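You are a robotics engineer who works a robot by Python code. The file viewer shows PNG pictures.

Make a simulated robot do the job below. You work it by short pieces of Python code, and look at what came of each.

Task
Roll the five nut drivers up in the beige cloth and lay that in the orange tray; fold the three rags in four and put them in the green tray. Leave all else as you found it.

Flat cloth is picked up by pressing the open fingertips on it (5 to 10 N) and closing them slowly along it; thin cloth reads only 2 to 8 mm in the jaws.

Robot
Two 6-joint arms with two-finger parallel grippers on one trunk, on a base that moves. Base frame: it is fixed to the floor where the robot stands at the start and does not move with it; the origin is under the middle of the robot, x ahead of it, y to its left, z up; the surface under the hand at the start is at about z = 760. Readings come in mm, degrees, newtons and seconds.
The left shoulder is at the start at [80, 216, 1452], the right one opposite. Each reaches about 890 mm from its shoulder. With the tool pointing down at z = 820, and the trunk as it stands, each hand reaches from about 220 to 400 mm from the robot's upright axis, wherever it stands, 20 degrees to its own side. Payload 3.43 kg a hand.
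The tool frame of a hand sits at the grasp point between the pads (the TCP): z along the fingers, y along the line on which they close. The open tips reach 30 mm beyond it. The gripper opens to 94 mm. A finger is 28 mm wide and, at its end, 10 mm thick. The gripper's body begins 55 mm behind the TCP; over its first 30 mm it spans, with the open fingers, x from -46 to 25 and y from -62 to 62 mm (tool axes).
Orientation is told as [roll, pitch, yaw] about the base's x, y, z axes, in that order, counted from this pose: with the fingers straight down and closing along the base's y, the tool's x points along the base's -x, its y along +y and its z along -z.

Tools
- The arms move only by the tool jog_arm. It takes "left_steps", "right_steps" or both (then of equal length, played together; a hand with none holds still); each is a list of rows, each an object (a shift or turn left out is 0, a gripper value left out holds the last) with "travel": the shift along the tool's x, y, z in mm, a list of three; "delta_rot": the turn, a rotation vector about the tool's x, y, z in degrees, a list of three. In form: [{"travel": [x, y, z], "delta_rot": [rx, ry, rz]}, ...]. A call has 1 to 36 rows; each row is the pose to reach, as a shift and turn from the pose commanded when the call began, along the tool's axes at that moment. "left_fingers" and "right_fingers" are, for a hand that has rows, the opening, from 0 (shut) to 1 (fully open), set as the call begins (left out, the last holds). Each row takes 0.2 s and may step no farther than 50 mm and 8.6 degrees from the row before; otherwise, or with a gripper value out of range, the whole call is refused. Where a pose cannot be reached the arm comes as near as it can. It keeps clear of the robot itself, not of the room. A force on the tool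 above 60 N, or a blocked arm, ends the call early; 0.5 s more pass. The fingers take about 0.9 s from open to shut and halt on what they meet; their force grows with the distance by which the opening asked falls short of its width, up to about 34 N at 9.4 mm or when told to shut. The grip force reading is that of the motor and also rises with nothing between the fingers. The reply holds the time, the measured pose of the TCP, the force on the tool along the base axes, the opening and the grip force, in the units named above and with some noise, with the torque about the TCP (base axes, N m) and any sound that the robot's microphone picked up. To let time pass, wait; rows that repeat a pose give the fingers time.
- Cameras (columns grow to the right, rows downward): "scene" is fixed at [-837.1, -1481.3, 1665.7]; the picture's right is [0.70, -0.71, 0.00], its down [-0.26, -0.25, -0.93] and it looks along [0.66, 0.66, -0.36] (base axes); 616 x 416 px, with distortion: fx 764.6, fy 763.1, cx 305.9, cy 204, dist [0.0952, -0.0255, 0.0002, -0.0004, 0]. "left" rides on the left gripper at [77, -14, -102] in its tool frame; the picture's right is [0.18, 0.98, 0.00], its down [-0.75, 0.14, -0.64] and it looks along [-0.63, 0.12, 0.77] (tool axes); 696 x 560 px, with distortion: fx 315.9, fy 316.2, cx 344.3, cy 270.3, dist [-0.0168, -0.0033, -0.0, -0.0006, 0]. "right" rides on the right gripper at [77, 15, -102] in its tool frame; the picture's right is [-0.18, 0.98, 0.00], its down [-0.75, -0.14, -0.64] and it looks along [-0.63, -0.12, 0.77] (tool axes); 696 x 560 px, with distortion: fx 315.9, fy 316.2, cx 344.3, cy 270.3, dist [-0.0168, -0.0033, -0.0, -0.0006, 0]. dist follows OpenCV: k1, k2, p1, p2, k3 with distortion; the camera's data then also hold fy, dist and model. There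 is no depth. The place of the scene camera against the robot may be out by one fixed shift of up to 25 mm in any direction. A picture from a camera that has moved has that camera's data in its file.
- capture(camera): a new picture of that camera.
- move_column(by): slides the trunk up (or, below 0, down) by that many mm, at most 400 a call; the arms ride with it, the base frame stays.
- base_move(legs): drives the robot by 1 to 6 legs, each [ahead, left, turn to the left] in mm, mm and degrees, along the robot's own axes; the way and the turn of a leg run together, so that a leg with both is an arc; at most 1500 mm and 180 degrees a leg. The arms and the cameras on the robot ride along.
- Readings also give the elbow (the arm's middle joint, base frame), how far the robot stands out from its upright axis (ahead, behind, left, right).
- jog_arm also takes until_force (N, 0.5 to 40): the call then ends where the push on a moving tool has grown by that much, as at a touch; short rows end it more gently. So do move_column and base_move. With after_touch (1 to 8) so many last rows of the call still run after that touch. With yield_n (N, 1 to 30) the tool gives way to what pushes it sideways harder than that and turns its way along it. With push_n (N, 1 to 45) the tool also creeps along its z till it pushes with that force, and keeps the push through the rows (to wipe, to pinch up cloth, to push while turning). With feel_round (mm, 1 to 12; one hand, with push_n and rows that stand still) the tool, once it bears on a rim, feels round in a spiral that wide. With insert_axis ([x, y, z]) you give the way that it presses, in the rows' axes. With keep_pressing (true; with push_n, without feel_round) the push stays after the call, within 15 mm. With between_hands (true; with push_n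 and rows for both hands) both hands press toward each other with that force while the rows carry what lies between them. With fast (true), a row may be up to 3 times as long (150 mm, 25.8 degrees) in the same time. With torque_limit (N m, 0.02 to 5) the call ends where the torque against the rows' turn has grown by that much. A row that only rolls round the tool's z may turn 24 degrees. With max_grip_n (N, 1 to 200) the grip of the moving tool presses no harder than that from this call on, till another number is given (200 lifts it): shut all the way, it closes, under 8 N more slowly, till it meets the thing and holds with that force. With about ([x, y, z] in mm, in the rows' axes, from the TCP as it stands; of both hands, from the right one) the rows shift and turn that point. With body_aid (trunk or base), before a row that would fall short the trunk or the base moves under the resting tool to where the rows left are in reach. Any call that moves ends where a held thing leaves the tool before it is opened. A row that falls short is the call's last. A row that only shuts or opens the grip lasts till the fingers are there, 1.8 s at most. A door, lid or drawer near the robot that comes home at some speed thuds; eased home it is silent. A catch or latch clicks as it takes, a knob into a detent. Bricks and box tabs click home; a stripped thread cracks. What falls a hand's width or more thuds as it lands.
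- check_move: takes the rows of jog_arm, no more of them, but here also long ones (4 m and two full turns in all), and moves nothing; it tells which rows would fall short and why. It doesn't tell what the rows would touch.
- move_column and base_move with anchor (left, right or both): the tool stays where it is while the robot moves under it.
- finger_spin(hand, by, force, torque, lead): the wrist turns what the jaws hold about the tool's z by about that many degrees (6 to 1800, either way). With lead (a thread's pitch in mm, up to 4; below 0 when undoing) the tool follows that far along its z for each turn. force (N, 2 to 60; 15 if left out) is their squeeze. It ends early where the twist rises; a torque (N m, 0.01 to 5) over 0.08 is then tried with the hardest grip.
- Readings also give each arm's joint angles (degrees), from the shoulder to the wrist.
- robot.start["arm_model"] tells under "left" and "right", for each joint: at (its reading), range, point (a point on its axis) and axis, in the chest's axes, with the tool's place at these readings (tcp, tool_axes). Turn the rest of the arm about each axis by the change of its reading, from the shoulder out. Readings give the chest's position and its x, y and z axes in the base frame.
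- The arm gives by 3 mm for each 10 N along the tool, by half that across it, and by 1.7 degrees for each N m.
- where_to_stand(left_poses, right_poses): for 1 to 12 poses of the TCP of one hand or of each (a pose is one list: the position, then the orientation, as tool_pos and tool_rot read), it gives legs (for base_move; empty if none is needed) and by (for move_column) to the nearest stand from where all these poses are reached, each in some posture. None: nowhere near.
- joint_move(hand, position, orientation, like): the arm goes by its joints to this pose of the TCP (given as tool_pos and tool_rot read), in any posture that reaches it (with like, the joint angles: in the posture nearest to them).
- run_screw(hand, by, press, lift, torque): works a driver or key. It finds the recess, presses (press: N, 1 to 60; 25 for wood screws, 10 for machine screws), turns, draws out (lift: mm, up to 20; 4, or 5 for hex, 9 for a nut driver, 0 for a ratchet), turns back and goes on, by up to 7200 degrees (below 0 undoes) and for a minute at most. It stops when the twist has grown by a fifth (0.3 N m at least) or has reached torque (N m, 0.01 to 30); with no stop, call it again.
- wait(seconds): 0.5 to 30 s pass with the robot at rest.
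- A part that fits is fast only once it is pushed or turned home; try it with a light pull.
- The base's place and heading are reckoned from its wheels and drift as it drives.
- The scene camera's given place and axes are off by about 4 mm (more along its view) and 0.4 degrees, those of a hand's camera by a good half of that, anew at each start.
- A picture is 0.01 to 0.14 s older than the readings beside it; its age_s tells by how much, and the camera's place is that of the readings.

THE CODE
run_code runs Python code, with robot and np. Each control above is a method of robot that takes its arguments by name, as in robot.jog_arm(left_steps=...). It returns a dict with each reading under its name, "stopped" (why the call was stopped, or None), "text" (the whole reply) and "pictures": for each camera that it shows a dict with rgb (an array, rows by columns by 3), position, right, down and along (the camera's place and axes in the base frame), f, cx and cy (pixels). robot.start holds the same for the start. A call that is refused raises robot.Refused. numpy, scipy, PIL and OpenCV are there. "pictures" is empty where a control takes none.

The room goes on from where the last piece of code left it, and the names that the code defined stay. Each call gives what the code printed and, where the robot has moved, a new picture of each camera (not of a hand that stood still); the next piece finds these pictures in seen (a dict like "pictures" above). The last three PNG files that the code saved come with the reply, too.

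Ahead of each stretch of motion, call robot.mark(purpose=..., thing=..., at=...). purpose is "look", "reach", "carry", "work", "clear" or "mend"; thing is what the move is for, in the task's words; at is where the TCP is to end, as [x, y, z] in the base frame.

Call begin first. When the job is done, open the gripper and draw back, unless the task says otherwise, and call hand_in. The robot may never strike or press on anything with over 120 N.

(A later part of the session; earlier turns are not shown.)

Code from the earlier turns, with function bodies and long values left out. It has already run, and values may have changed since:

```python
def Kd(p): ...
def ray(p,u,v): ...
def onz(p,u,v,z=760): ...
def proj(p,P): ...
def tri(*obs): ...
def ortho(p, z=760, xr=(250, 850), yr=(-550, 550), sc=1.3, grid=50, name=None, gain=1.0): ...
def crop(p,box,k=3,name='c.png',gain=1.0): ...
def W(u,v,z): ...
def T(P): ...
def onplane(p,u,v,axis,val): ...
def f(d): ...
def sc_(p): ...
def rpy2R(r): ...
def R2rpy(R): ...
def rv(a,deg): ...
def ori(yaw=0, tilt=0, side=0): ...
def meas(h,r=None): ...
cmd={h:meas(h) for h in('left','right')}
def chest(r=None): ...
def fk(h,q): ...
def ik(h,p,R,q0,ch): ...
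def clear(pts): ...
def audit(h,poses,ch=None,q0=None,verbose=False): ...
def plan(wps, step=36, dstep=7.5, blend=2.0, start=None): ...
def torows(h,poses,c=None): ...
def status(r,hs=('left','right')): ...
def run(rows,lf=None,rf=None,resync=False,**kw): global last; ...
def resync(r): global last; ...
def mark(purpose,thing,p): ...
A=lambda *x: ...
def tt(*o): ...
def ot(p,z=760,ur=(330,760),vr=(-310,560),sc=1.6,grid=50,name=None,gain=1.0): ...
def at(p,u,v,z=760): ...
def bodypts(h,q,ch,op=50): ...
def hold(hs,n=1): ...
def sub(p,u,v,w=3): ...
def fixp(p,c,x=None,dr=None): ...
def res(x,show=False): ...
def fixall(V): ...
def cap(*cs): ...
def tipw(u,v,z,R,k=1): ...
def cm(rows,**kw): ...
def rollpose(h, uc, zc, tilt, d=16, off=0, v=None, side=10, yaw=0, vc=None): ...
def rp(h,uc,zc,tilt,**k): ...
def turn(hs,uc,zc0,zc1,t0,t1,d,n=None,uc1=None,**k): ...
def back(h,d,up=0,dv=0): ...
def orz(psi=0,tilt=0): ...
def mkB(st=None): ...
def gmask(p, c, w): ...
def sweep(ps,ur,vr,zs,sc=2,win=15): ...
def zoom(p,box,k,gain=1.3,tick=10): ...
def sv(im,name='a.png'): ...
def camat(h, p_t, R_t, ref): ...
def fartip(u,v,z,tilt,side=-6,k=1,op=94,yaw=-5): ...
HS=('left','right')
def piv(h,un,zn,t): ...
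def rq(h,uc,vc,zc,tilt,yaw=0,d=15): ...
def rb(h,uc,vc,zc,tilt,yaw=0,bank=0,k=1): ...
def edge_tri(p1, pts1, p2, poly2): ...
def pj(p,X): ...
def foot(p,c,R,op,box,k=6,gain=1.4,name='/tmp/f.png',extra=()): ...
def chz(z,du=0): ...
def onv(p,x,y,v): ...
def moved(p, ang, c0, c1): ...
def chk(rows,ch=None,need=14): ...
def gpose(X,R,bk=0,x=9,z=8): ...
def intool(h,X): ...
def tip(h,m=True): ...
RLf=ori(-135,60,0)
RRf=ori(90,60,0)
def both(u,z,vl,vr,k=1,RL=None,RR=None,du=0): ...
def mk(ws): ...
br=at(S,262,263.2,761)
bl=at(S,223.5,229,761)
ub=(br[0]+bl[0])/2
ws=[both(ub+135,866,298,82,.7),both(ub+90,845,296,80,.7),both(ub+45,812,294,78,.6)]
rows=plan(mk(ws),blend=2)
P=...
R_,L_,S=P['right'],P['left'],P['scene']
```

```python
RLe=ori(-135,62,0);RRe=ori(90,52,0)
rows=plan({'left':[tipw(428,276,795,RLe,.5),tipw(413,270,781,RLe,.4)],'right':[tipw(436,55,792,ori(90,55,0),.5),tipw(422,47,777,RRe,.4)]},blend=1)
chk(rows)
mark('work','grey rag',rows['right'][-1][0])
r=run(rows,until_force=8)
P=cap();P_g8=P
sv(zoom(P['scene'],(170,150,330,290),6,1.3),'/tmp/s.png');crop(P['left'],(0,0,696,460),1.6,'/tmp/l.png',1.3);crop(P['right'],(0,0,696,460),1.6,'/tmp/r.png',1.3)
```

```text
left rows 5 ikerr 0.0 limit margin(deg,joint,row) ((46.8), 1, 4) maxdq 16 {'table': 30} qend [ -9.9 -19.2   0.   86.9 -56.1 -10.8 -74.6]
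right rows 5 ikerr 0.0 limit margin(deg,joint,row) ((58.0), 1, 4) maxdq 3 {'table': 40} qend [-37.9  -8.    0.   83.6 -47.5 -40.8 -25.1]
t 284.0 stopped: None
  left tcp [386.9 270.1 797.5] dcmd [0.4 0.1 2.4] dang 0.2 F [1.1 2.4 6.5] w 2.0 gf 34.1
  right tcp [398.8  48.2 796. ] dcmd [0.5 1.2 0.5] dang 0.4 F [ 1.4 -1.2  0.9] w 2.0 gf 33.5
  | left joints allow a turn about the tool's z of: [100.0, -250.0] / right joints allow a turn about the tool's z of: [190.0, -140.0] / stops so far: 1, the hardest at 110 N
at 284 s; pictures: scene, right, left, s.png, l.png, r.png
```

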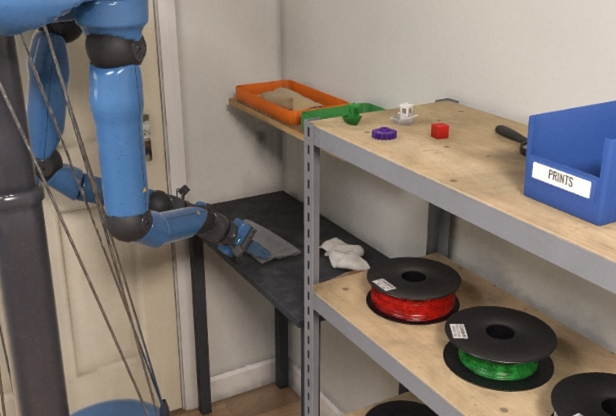

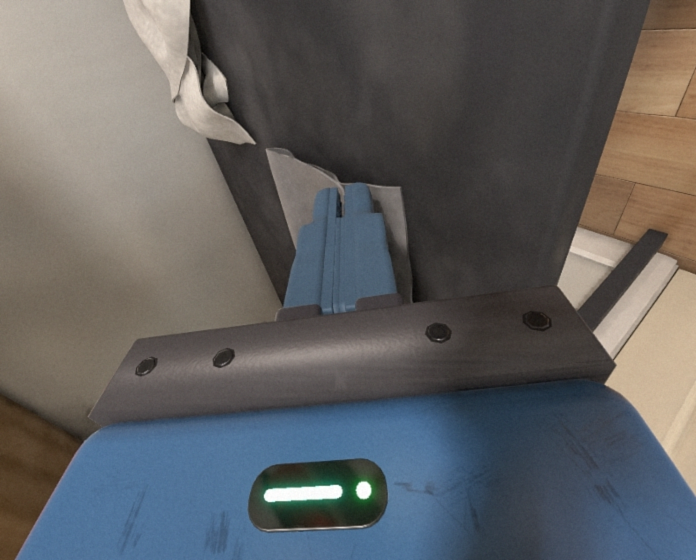

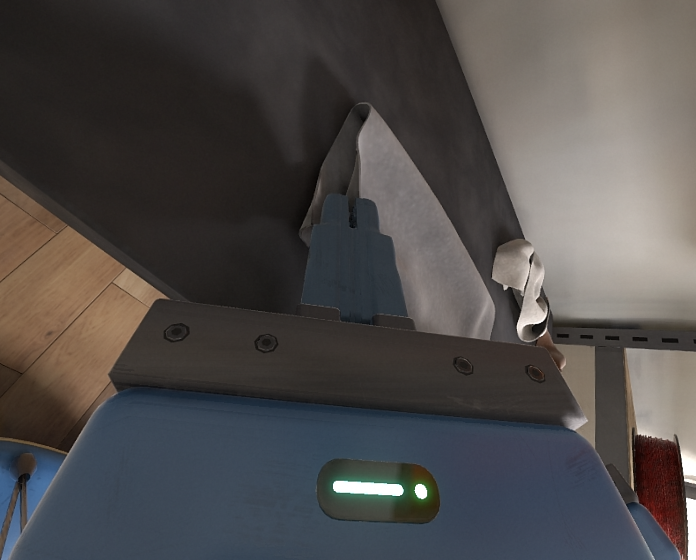

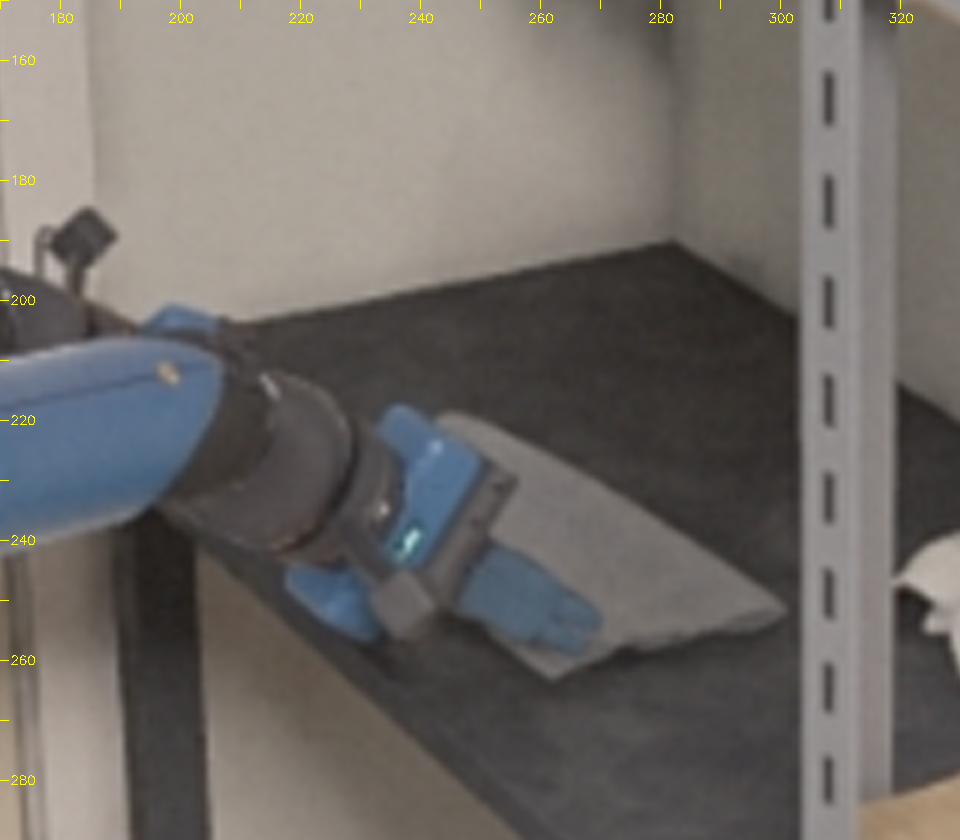

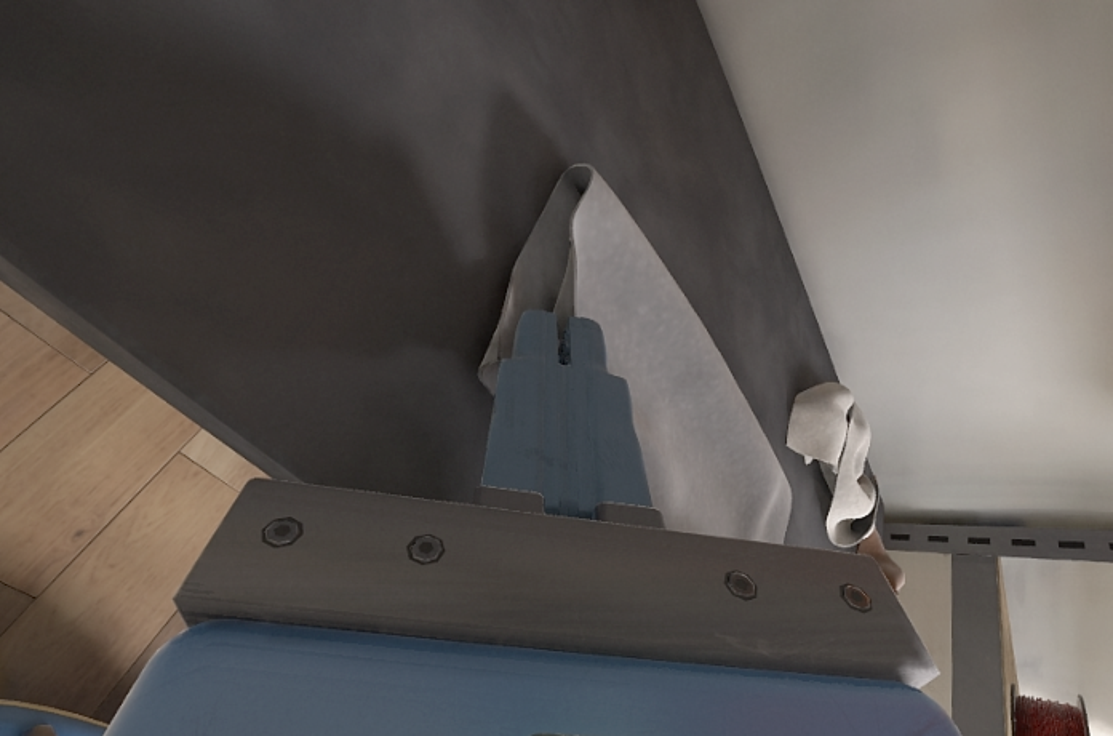

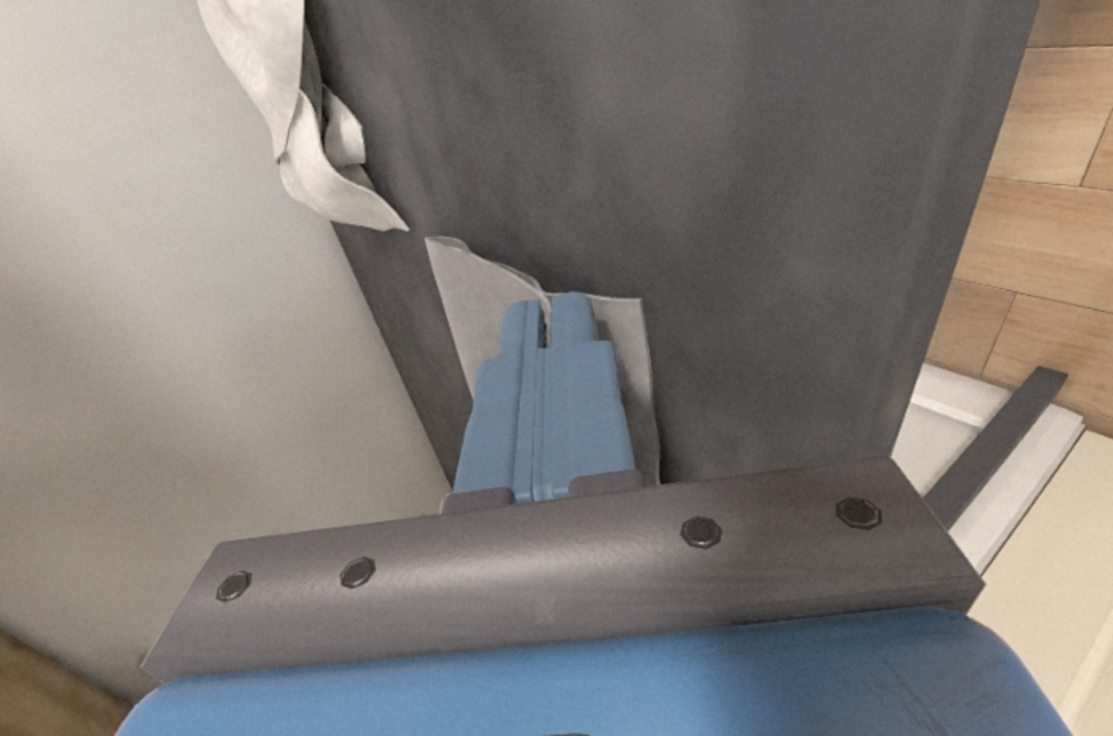

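```python
mark('clear','grey rag',back('right',35,10))
run(hold(HS,2),lf=18,rf=15,max_grip_n=200)
a=plan({'left':[(cmd['left'][0]+A(-28,10,14),cmd['left'][1],.4)],'right':[(cmd['right'][0]+A(-30,-2,12),cmd['right'][1],.4)]},blend=1)
st={h:a[h][-1] for h in HS}
b=plan({'left':[tipw(395,310,835,ori(-120,40,0)),tipw(445,330,860,ori(-90,12,-8))],'right':[tipw(400,75,840,ori(60,32,0)),tipw(440,140,852,ori(0,8,0))]},start=st,step=40,dstep=8)
rows={h:a[h]+b[h] for h in HS}
if chk(rows) and cm(rows):
    run(a)
    mark('reach','grey rag',rows['right'][-1][0])
    run(b,rf=44,lf=36)
    P=cap();P_g9=P
    ot(P['left'],763,(340,600),(-10,340),3,20,'/tmp/l.png',1.3);ot(P['right'],763,(340,600),(-10,340),3,20,'/tmp/r.png',1.3)
```

```text
t 284.8 stopped: None
  left tcp [386.2 270.6 796.2] dcmd [-0.3  0.6  1.1] dang 0.4 F [-0.9  2.6  4.3] w 18.0 gf 0.1
  right tcp [398.9  48.3 796.7] dcmd [0.5 1.3 1.2] dang 0.4 F [ 0.5 -0.9  0.4] w 14.8 gf 0.2
  | left joints allow a turn about the tool's z of: [100.0, -250.0] / right joints allow a turn about the tool's z of: [190.0, -140.0] / stops so far: 1, the hardest at 110 N
left rows 19 ikerr 0.0 limit margin(deg,joint,row) ((21.1), 5, 18) maxdq 17 {'table': 47} qend [  8.9   5.4   0.   99.2   9.7 -93.9 -97.9]
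right rows 19 ikerr 0.0 limit margin(deg,joint,row) ((22.8), 5, 18) maxdq 7 {'table': 44} qend [-34.2  19.9   0.   79.   -4.5 -92.2  33.5]
every row is in reach
t 286.0 stopped: None
  left tcp [358.5 280.5 810.5] dcmd [-0.   0.5  1.4] dang 0.4 F [0.6 1.5 2.8] w 18.0 gf 0.1
  right tcp [369.1  45.8 808.4] dcmd [0.8 0.8 0.9] dang 0.4 F [ 2.1 -1.5  1.1] w 14.8 gf 0.1
  | left joints allow a turn about the tool's z of: [90.0, -260.0] / right joints allow a turn about the tool's z of: [190.0, -150.0] / stops so far: 1, the hardest at 110 N
t 289.5 stopped: None
  left tcp [438.5 334.8 890.7] dcmd [-0.3  0.6  1.6] dang 0.2 F [-2.1  1.3  1. ] w 36.0 gf 0.1
  right tcp [436.6 140.3 883.3] dcmd [0.7 0.3 1.6] dang 0.2 F [ 0.3 -2.1 -0.1] w 43.8 gf 0.0
  | left joints allow a turn about the tool's z of: [70.0, -270.0] / right joints allow a turn about the tool's z of: [130.0, -200.0] / stops so far: 1, the hardest at 110 N
at 289 s; pictures: scene, right, left, l.png, r.png
```

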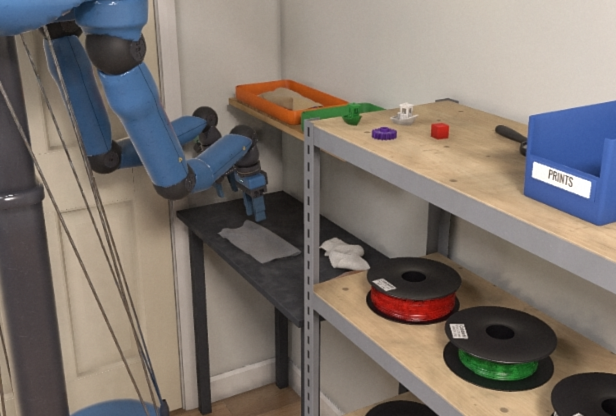

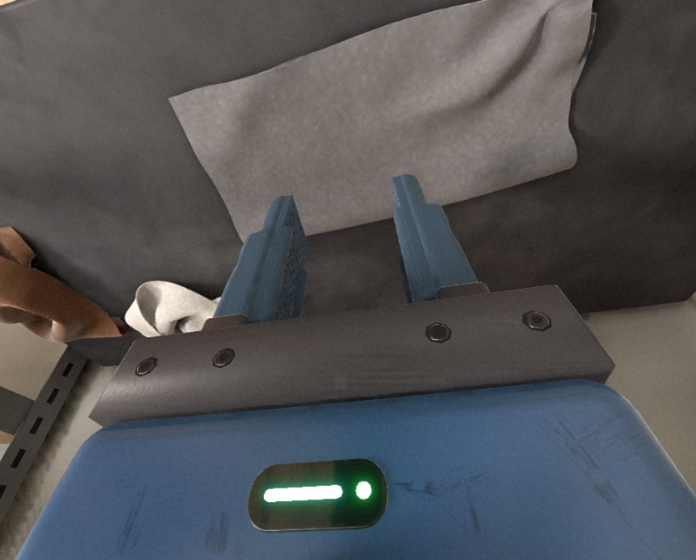

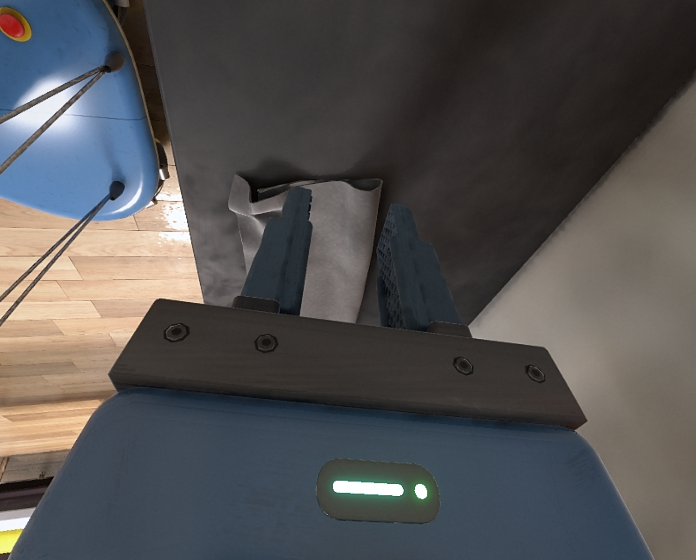

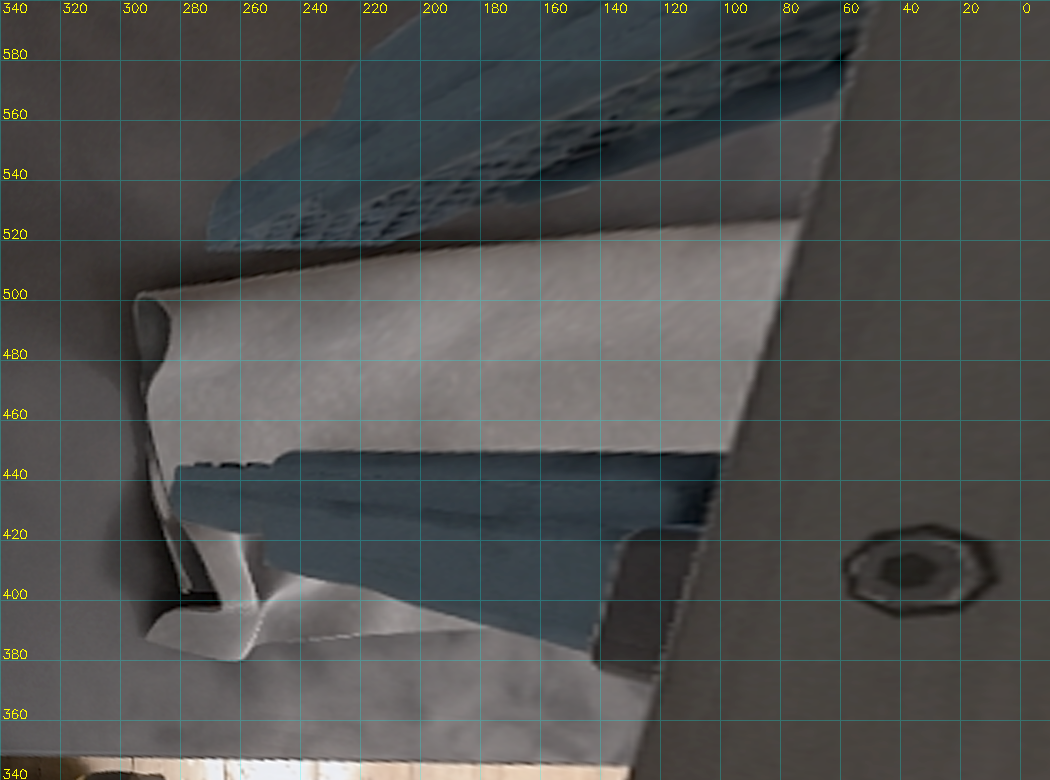

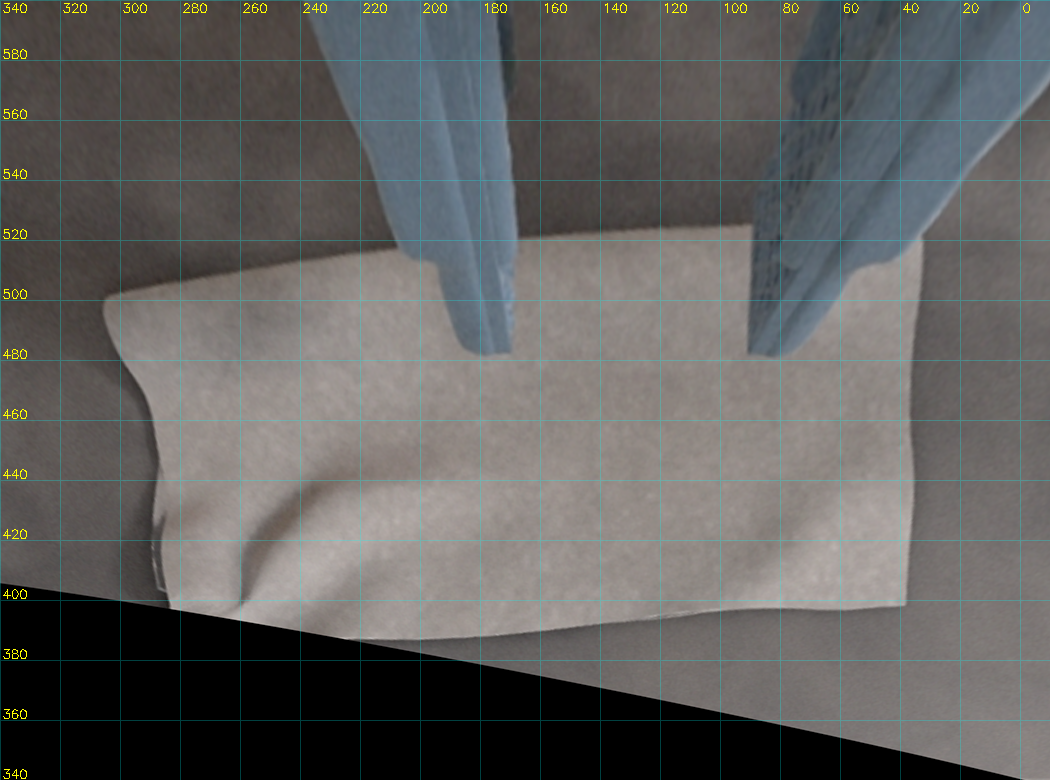

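```python
sv(zoom(P['left'],(210,155,330,255),9,1.5),'/tmp/l.png');sv(zoom(P['right'],(470,0,620,120),7,1.3),'/tmp/r.png');sv(zoom(P_g8['left'],(280,150,380,270),8,1.6),'/tmp/c.png')
```

```text
at 289 s; pictures: l.png, r.png, c.png
```

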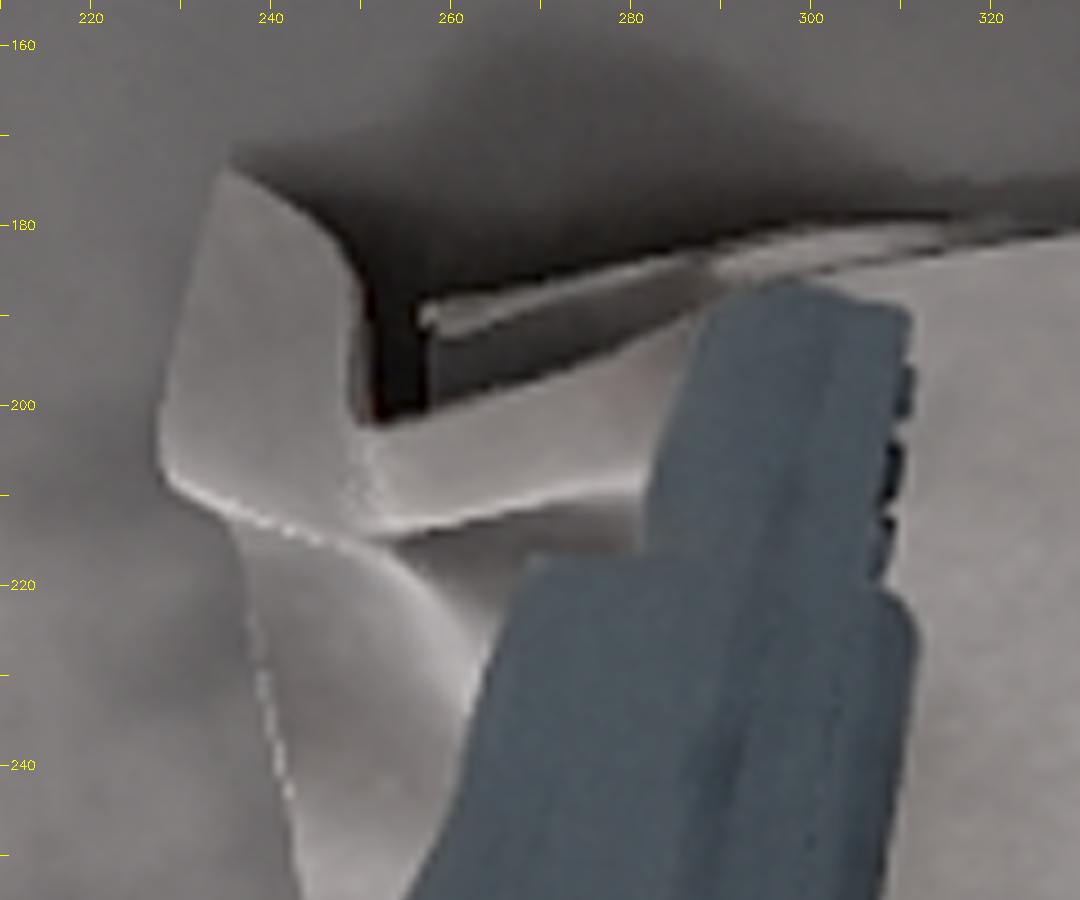

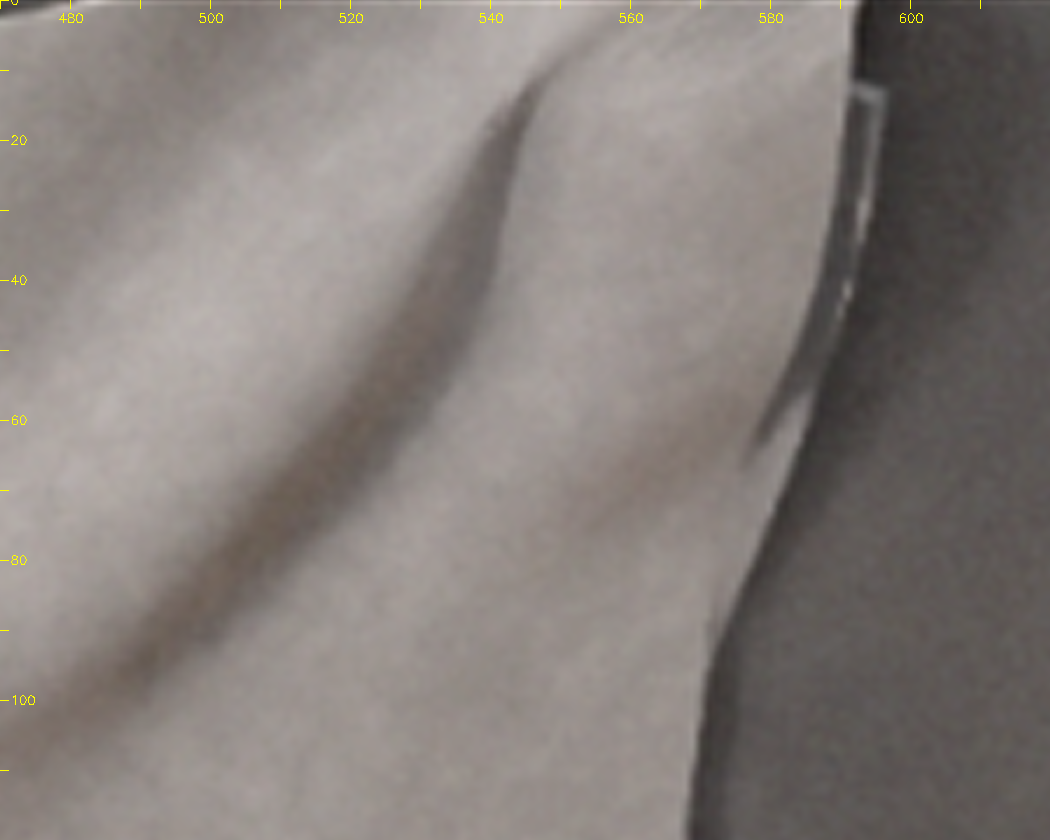

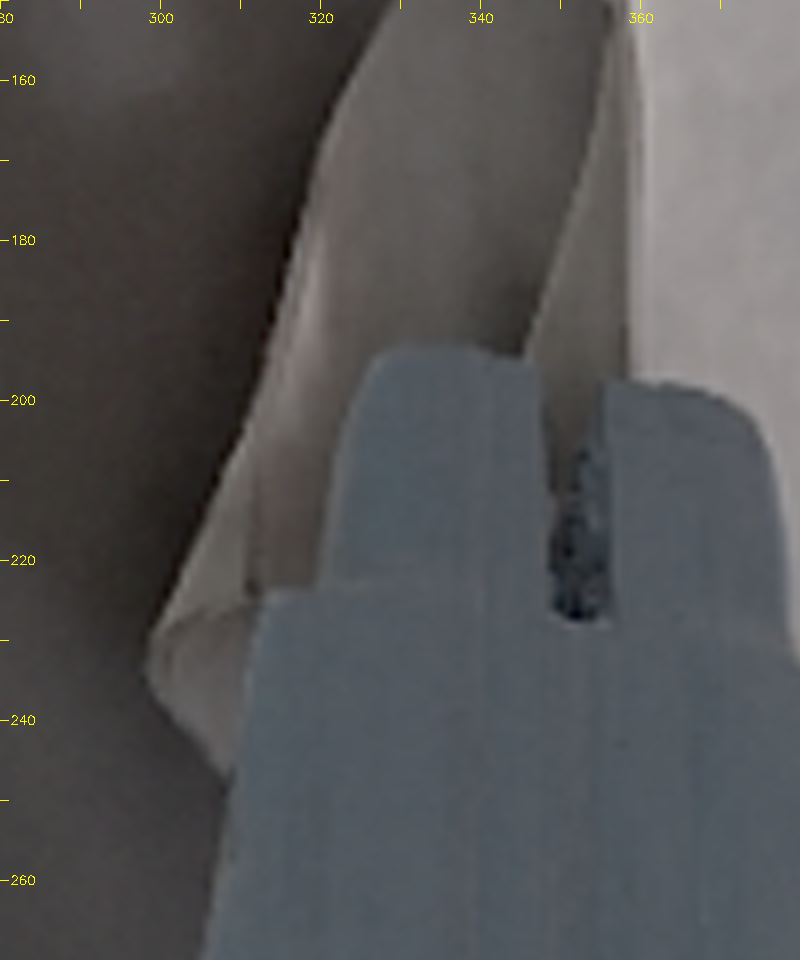

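```python
RP=orz(4,0);c=A(453,164.5,0)
a=plan({'right':[tipw(c[0],c[1],790,RP),tipw(c[0],c[1],772,RP,.5)]},blend=1)
if chk(a) and cm(a):
    mark('reach','grey rag',(c[0],c[1],791))
    run(a,rf=42)
    run({'right':[tipw(c[0],c[1],z,RP)[:2] for z in(766,763)]},until_force=6)
    mark('work','grey rag',(c[0],c[1],791))
    run(hold(['right'],4),push_n=8)
    run(hold(['right'],7),rf=0,push_n=8,max_grip_n=24)
    P=cap()
    crop(P['left'],(150,100,500,330),3,'/tmp/l.png',1.4);crop(P['right'],(0,0,696,400),1.6,'/tmp/r.png',1.2)
```

```text
right rows 4 ikerr 0.0 limit margin(deg,joint,row) ((24.9), 5, 0) maxdq 15 {'shelf': 53} qend [-33.7  33.2   0.   43.3   0.  -76.4  29.4]
every row is in reach
t 290.7 stopped: None
  right tcp [453.1 165.3 803.9] dcmd [0.1 0.8 1.9] dang 0.3 F [ 1.1 -0.7 -0.5] w 40.9 gf 0.1
  | right joints allow a turn about the tool's z of: [140.0, -200.0] / stops so far: 1, the hardest at 110 N
t 291.5 stopped: None
  right tcp [453.8 165.6 794.5] dcmd [0.8 1.1 1.5] dang 0.2 F [ 0.1 -1.5  0.6] w 40.9 gf 0.0
  | right joints allow a turn about the tool's z of: [140.0, -200.0] / stops so far: 1, the hardest at 110 N
t 292.4 stopped: None
  right tcp [454.  165.7 791.3] dcmd [ 1.   1.2 -1.7] dang 0.2 F [-1.6 -3.3  8.4] w 40.9 gf 0.2
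  | right joints allow a turn about the tool's z of: [140.0, -200.0] / stops so far: 1, the hardest at 110 N
t 296.2 stopped: None
  right tcp [454.5 165.4 791.3] dcmd [ 0.5 -0.4  0. ] dang 0.2 F [ 1.6 -4.2  9. ] w 2.3 gf 19.8
  | right joints allow a turn about the tool's z of: [140.0, -200.0] / stops so far: 1, the hardest at 110 N
at 296 s; pictures: scene, right, l.png, r.png
```

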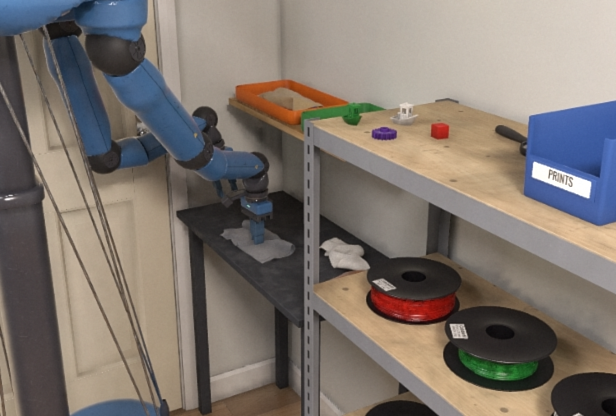

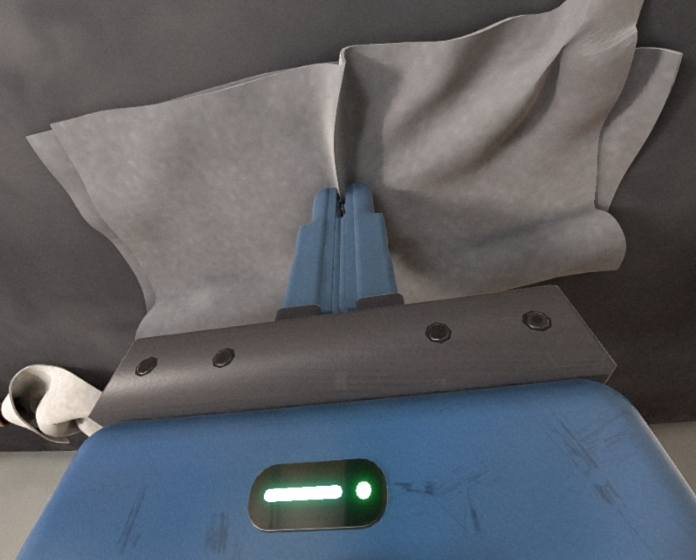

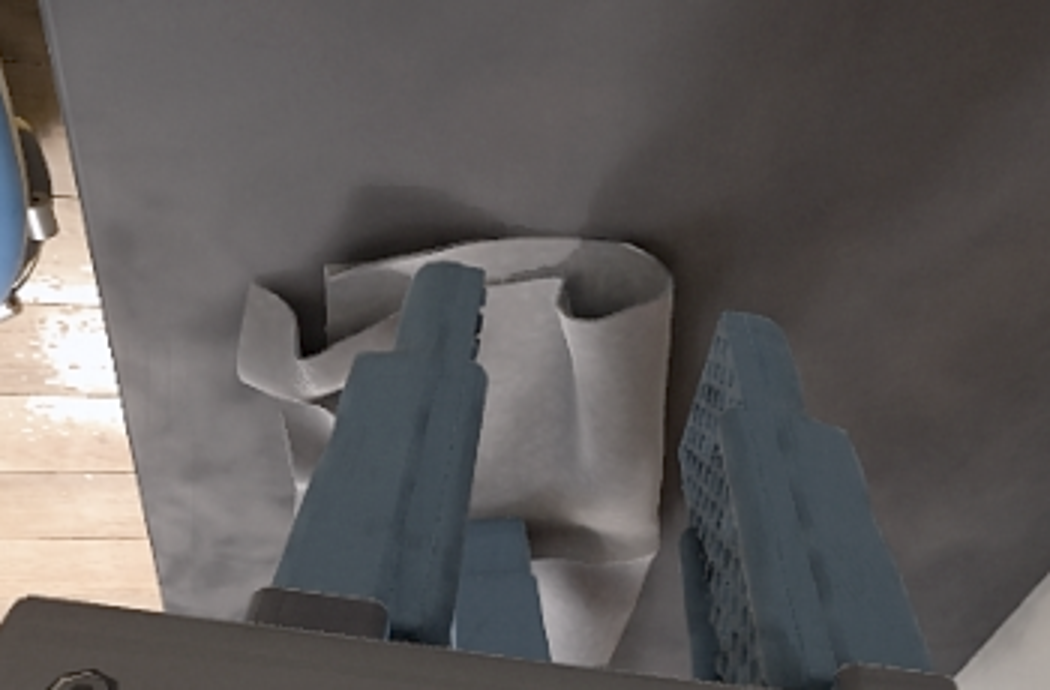

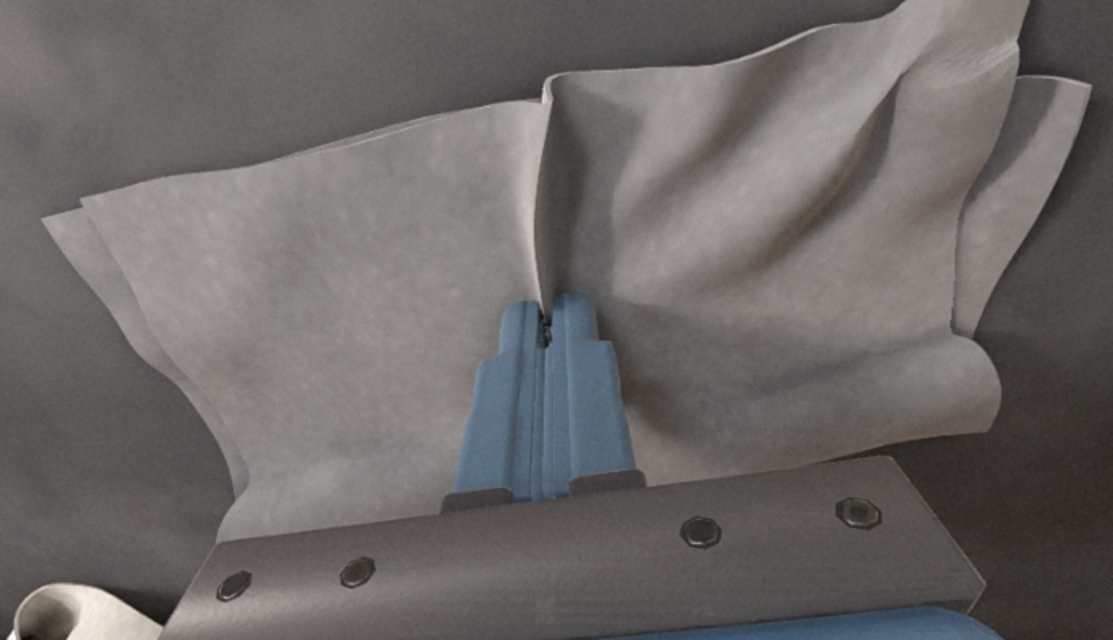

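```python
R_=P['right']
print('bottom R',at(R_,26,135,760.5),'top R',at(R_,50,124,762),'bottom L',at(R_,682,52,761))
ot(R_,762,(360,560),(10,320),3.4,20,'/tmp/r.png',1.2)
sv(zoom(R_,(280,30,420,220),6,1.3),'/tmp/c.png')
```

```text
bottom R [401.2  38.3 760.5] top R [398.5  52.8 762. ] bottom L [402.8 290.4 761. ]
at 296 s; pictures: r.png, c.png
```

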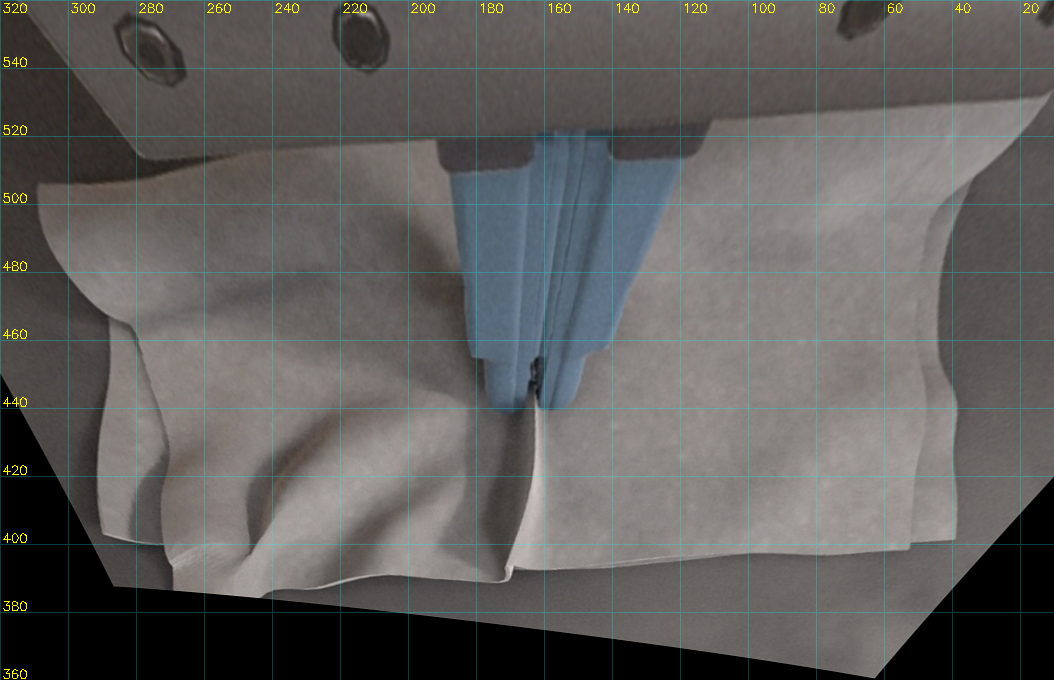

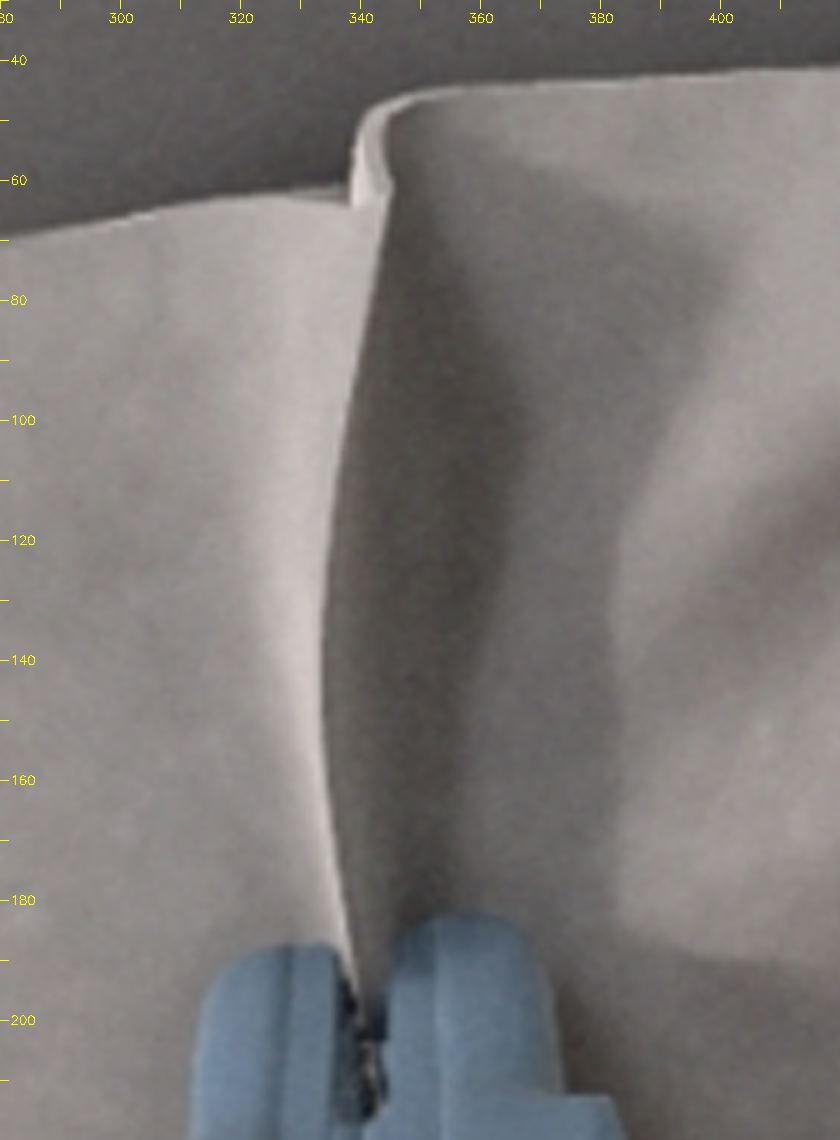

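```python
mark('mend','grey rag',cmd['right'][0])
run(hold(['right'],4),rf=42,push_n=5,max_grip_n=200)
RS=ori(-2,0,3)
p0=tip('right',False)
a=plan({'right':[tipw(p0[0],p0[1],780,RP,.5),tipw(462,70,788,RS),tipw(464,50,778,RS,.5)]},blend=1.5)
if chk(a) and cm(a):
    mark('reach','grey rag',(464,49,791))
    run(a,rf=45)
    P=cap()
    ot(P['right'],762,(360,560),(-40,270),3.4,20,'/tmp/r.png',1.2);ot(P['left'],763,(340,600),(-10,340),3,20,'/tmp/l.png',1.3)
```

```text
t 298.0 stopped: None
  right tcp [454.2 166.2 791.6] dcmd [-0.3  0.8  0.3] dang 0.1 F [1.7 1.1 3.6] w 42.0 gf 0.2
  | right joints allow a turn about the tool's z of: [140.0, -200.0] / stops so far: 1, the hardest at 110 N
right rows 7 ikerr 0.0 limit margin(deg,joint,row) ((30.2), 5, 4) maxdq 7 {'shelf': 56} qend [-20.2  21.8   0.   63.2   2.8 -83.9  21.7]
every row is in reach
t 299.7 stopped: None
  right tcp [463.9  47.9 806.5] dcmd [-0.1 -0.5 -1.5] dang 0.2 F [ 1.5 -0.6 -1.3] w 45.2 gf 0.0
  | right joints allow a turn about the tool's z of: [150.0, -190.0] / stops so far: 1, the hardest at 110 N
at 300 s; pictures: scene, right, r.png, l.png
```

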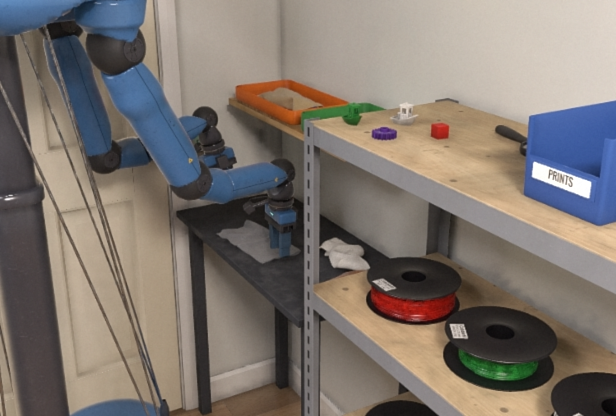

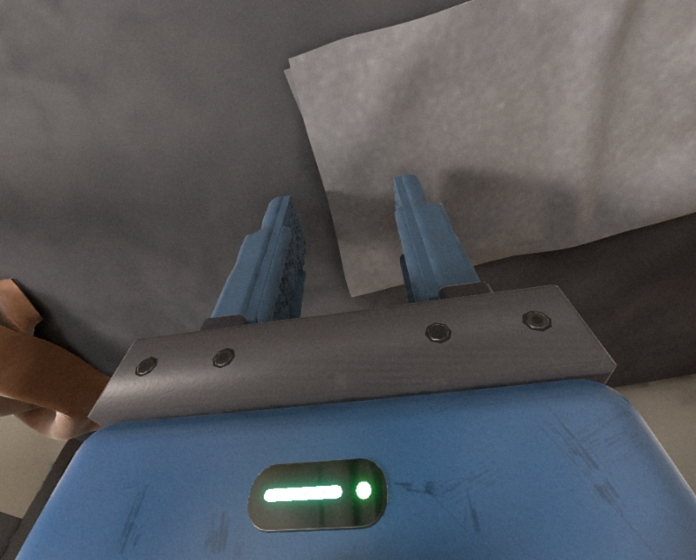

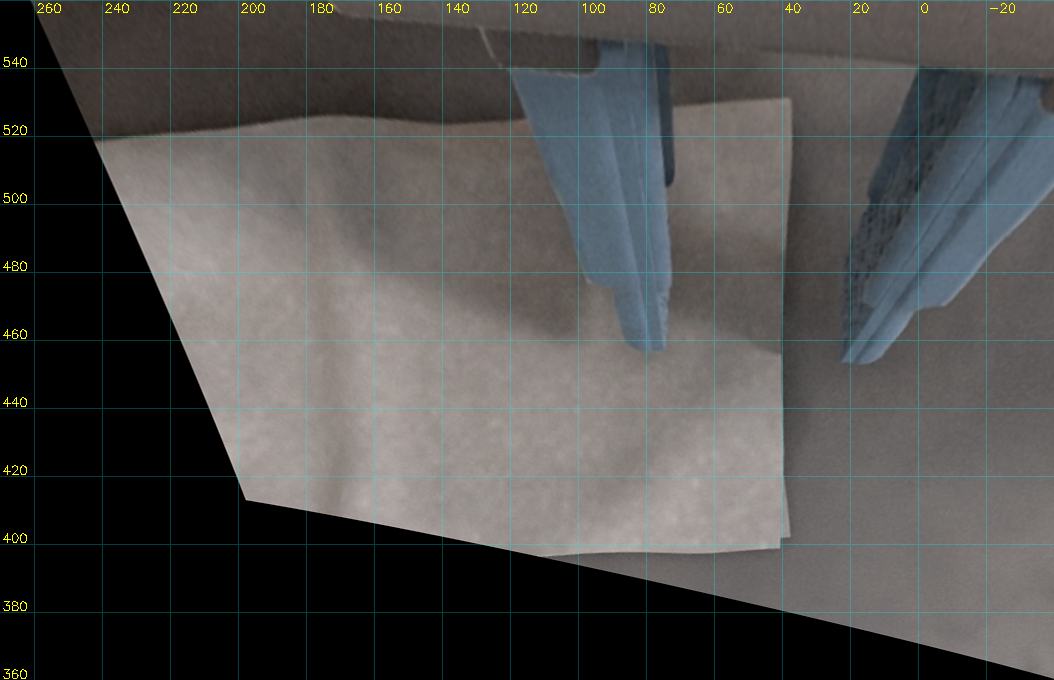

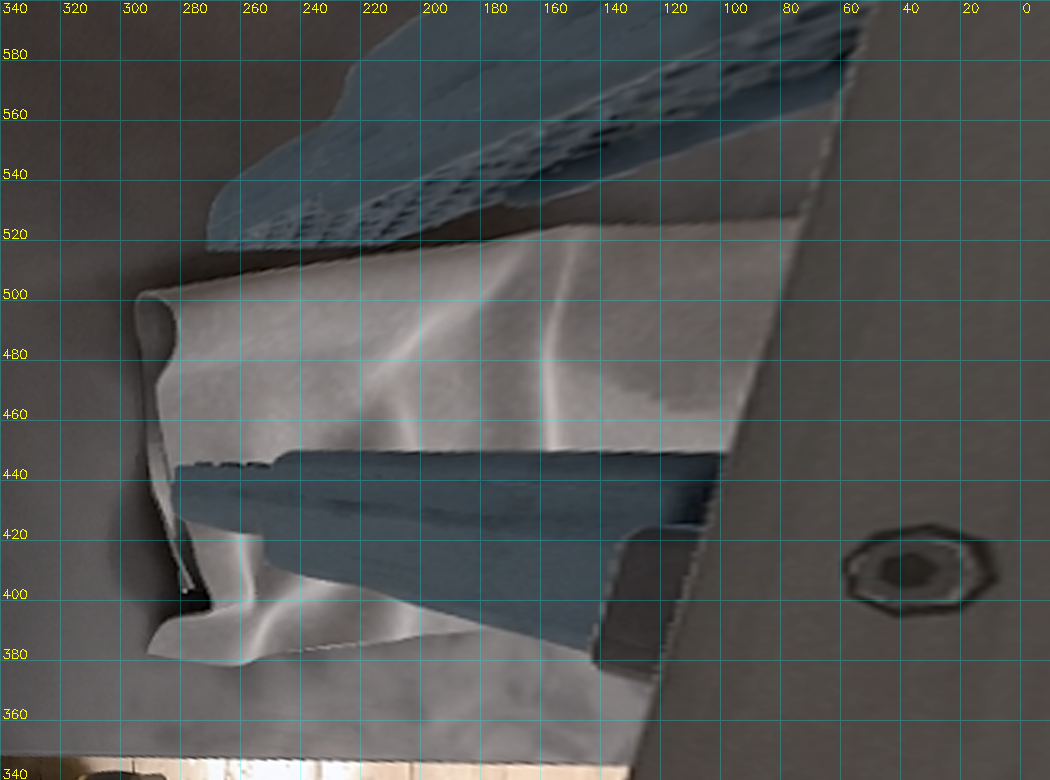

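```python
def scoop(h,c,R,d,op,push=6,n=12):
    # c: centre of the tips at the start; d: unit direction into the cloth
    run({h:[tipw(c[0],c[1],z,R)[:2] for z in(770,765,763)]},until_force=6)
    run(hold([h],4),push_n=push)
    p0=cmd[h][0].copy();R1=cmd[h][1]
    rows={h:[(p0+d*(op/2-1)*(i+1)/n,R1) for i in range(n)]+[(p0+d*(op/2-1),R1)]*2}
    run(rows,**{('lf' if h=='left' else 'rf'):0},push_n=push,max_grip_n=7.5)
mark('work','grey rag',(460,77,791))
scoop('right',A(460,55.5,0),RS,A(0,1,0),45)
P=cap()
crop(P['right'],(150,0,600,330),2.4,'/tmp/r.png',1.2)
```

```text
t 300.9 stopped: None
  right tcp [459.4  53.6 791.1] dcmd [-0.6 -0.3 -1.9] dang 0.2 F [ 1.5 -1.2  1.6] w 45.2 gf 0.0
  | right joints allow a turn about the tool's z of: [150.0, -190.0] / stops so far: 1, the hardest at 110 N
t 301.8 stopped: None
  right tcp [459.4  53.8 790.9] dcmd [-0.6 -0.1 -2.1] dang 0.3 F [ 0.1 -0.9  6.6] w 45.2 gf 0.1
  | right joints allow a turn about the tool's z of: [150.0, -190.0] / stops so far: 1, the hardest at 110 N
t 304.8 stopped: None
  right tcp [459.8  74.7 790.9] dcmd [ 0.4 -0.7  0. ] dang 0.4 F [ 0.9 -4.   6. ] w 10.7 gf 5.8
  | right joints allow a turn about the tool's z of: [140.0, -190.0] / stops so far: 1, the hardest at 110 N
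at 305 s; pictures: scene, right, r.png
```

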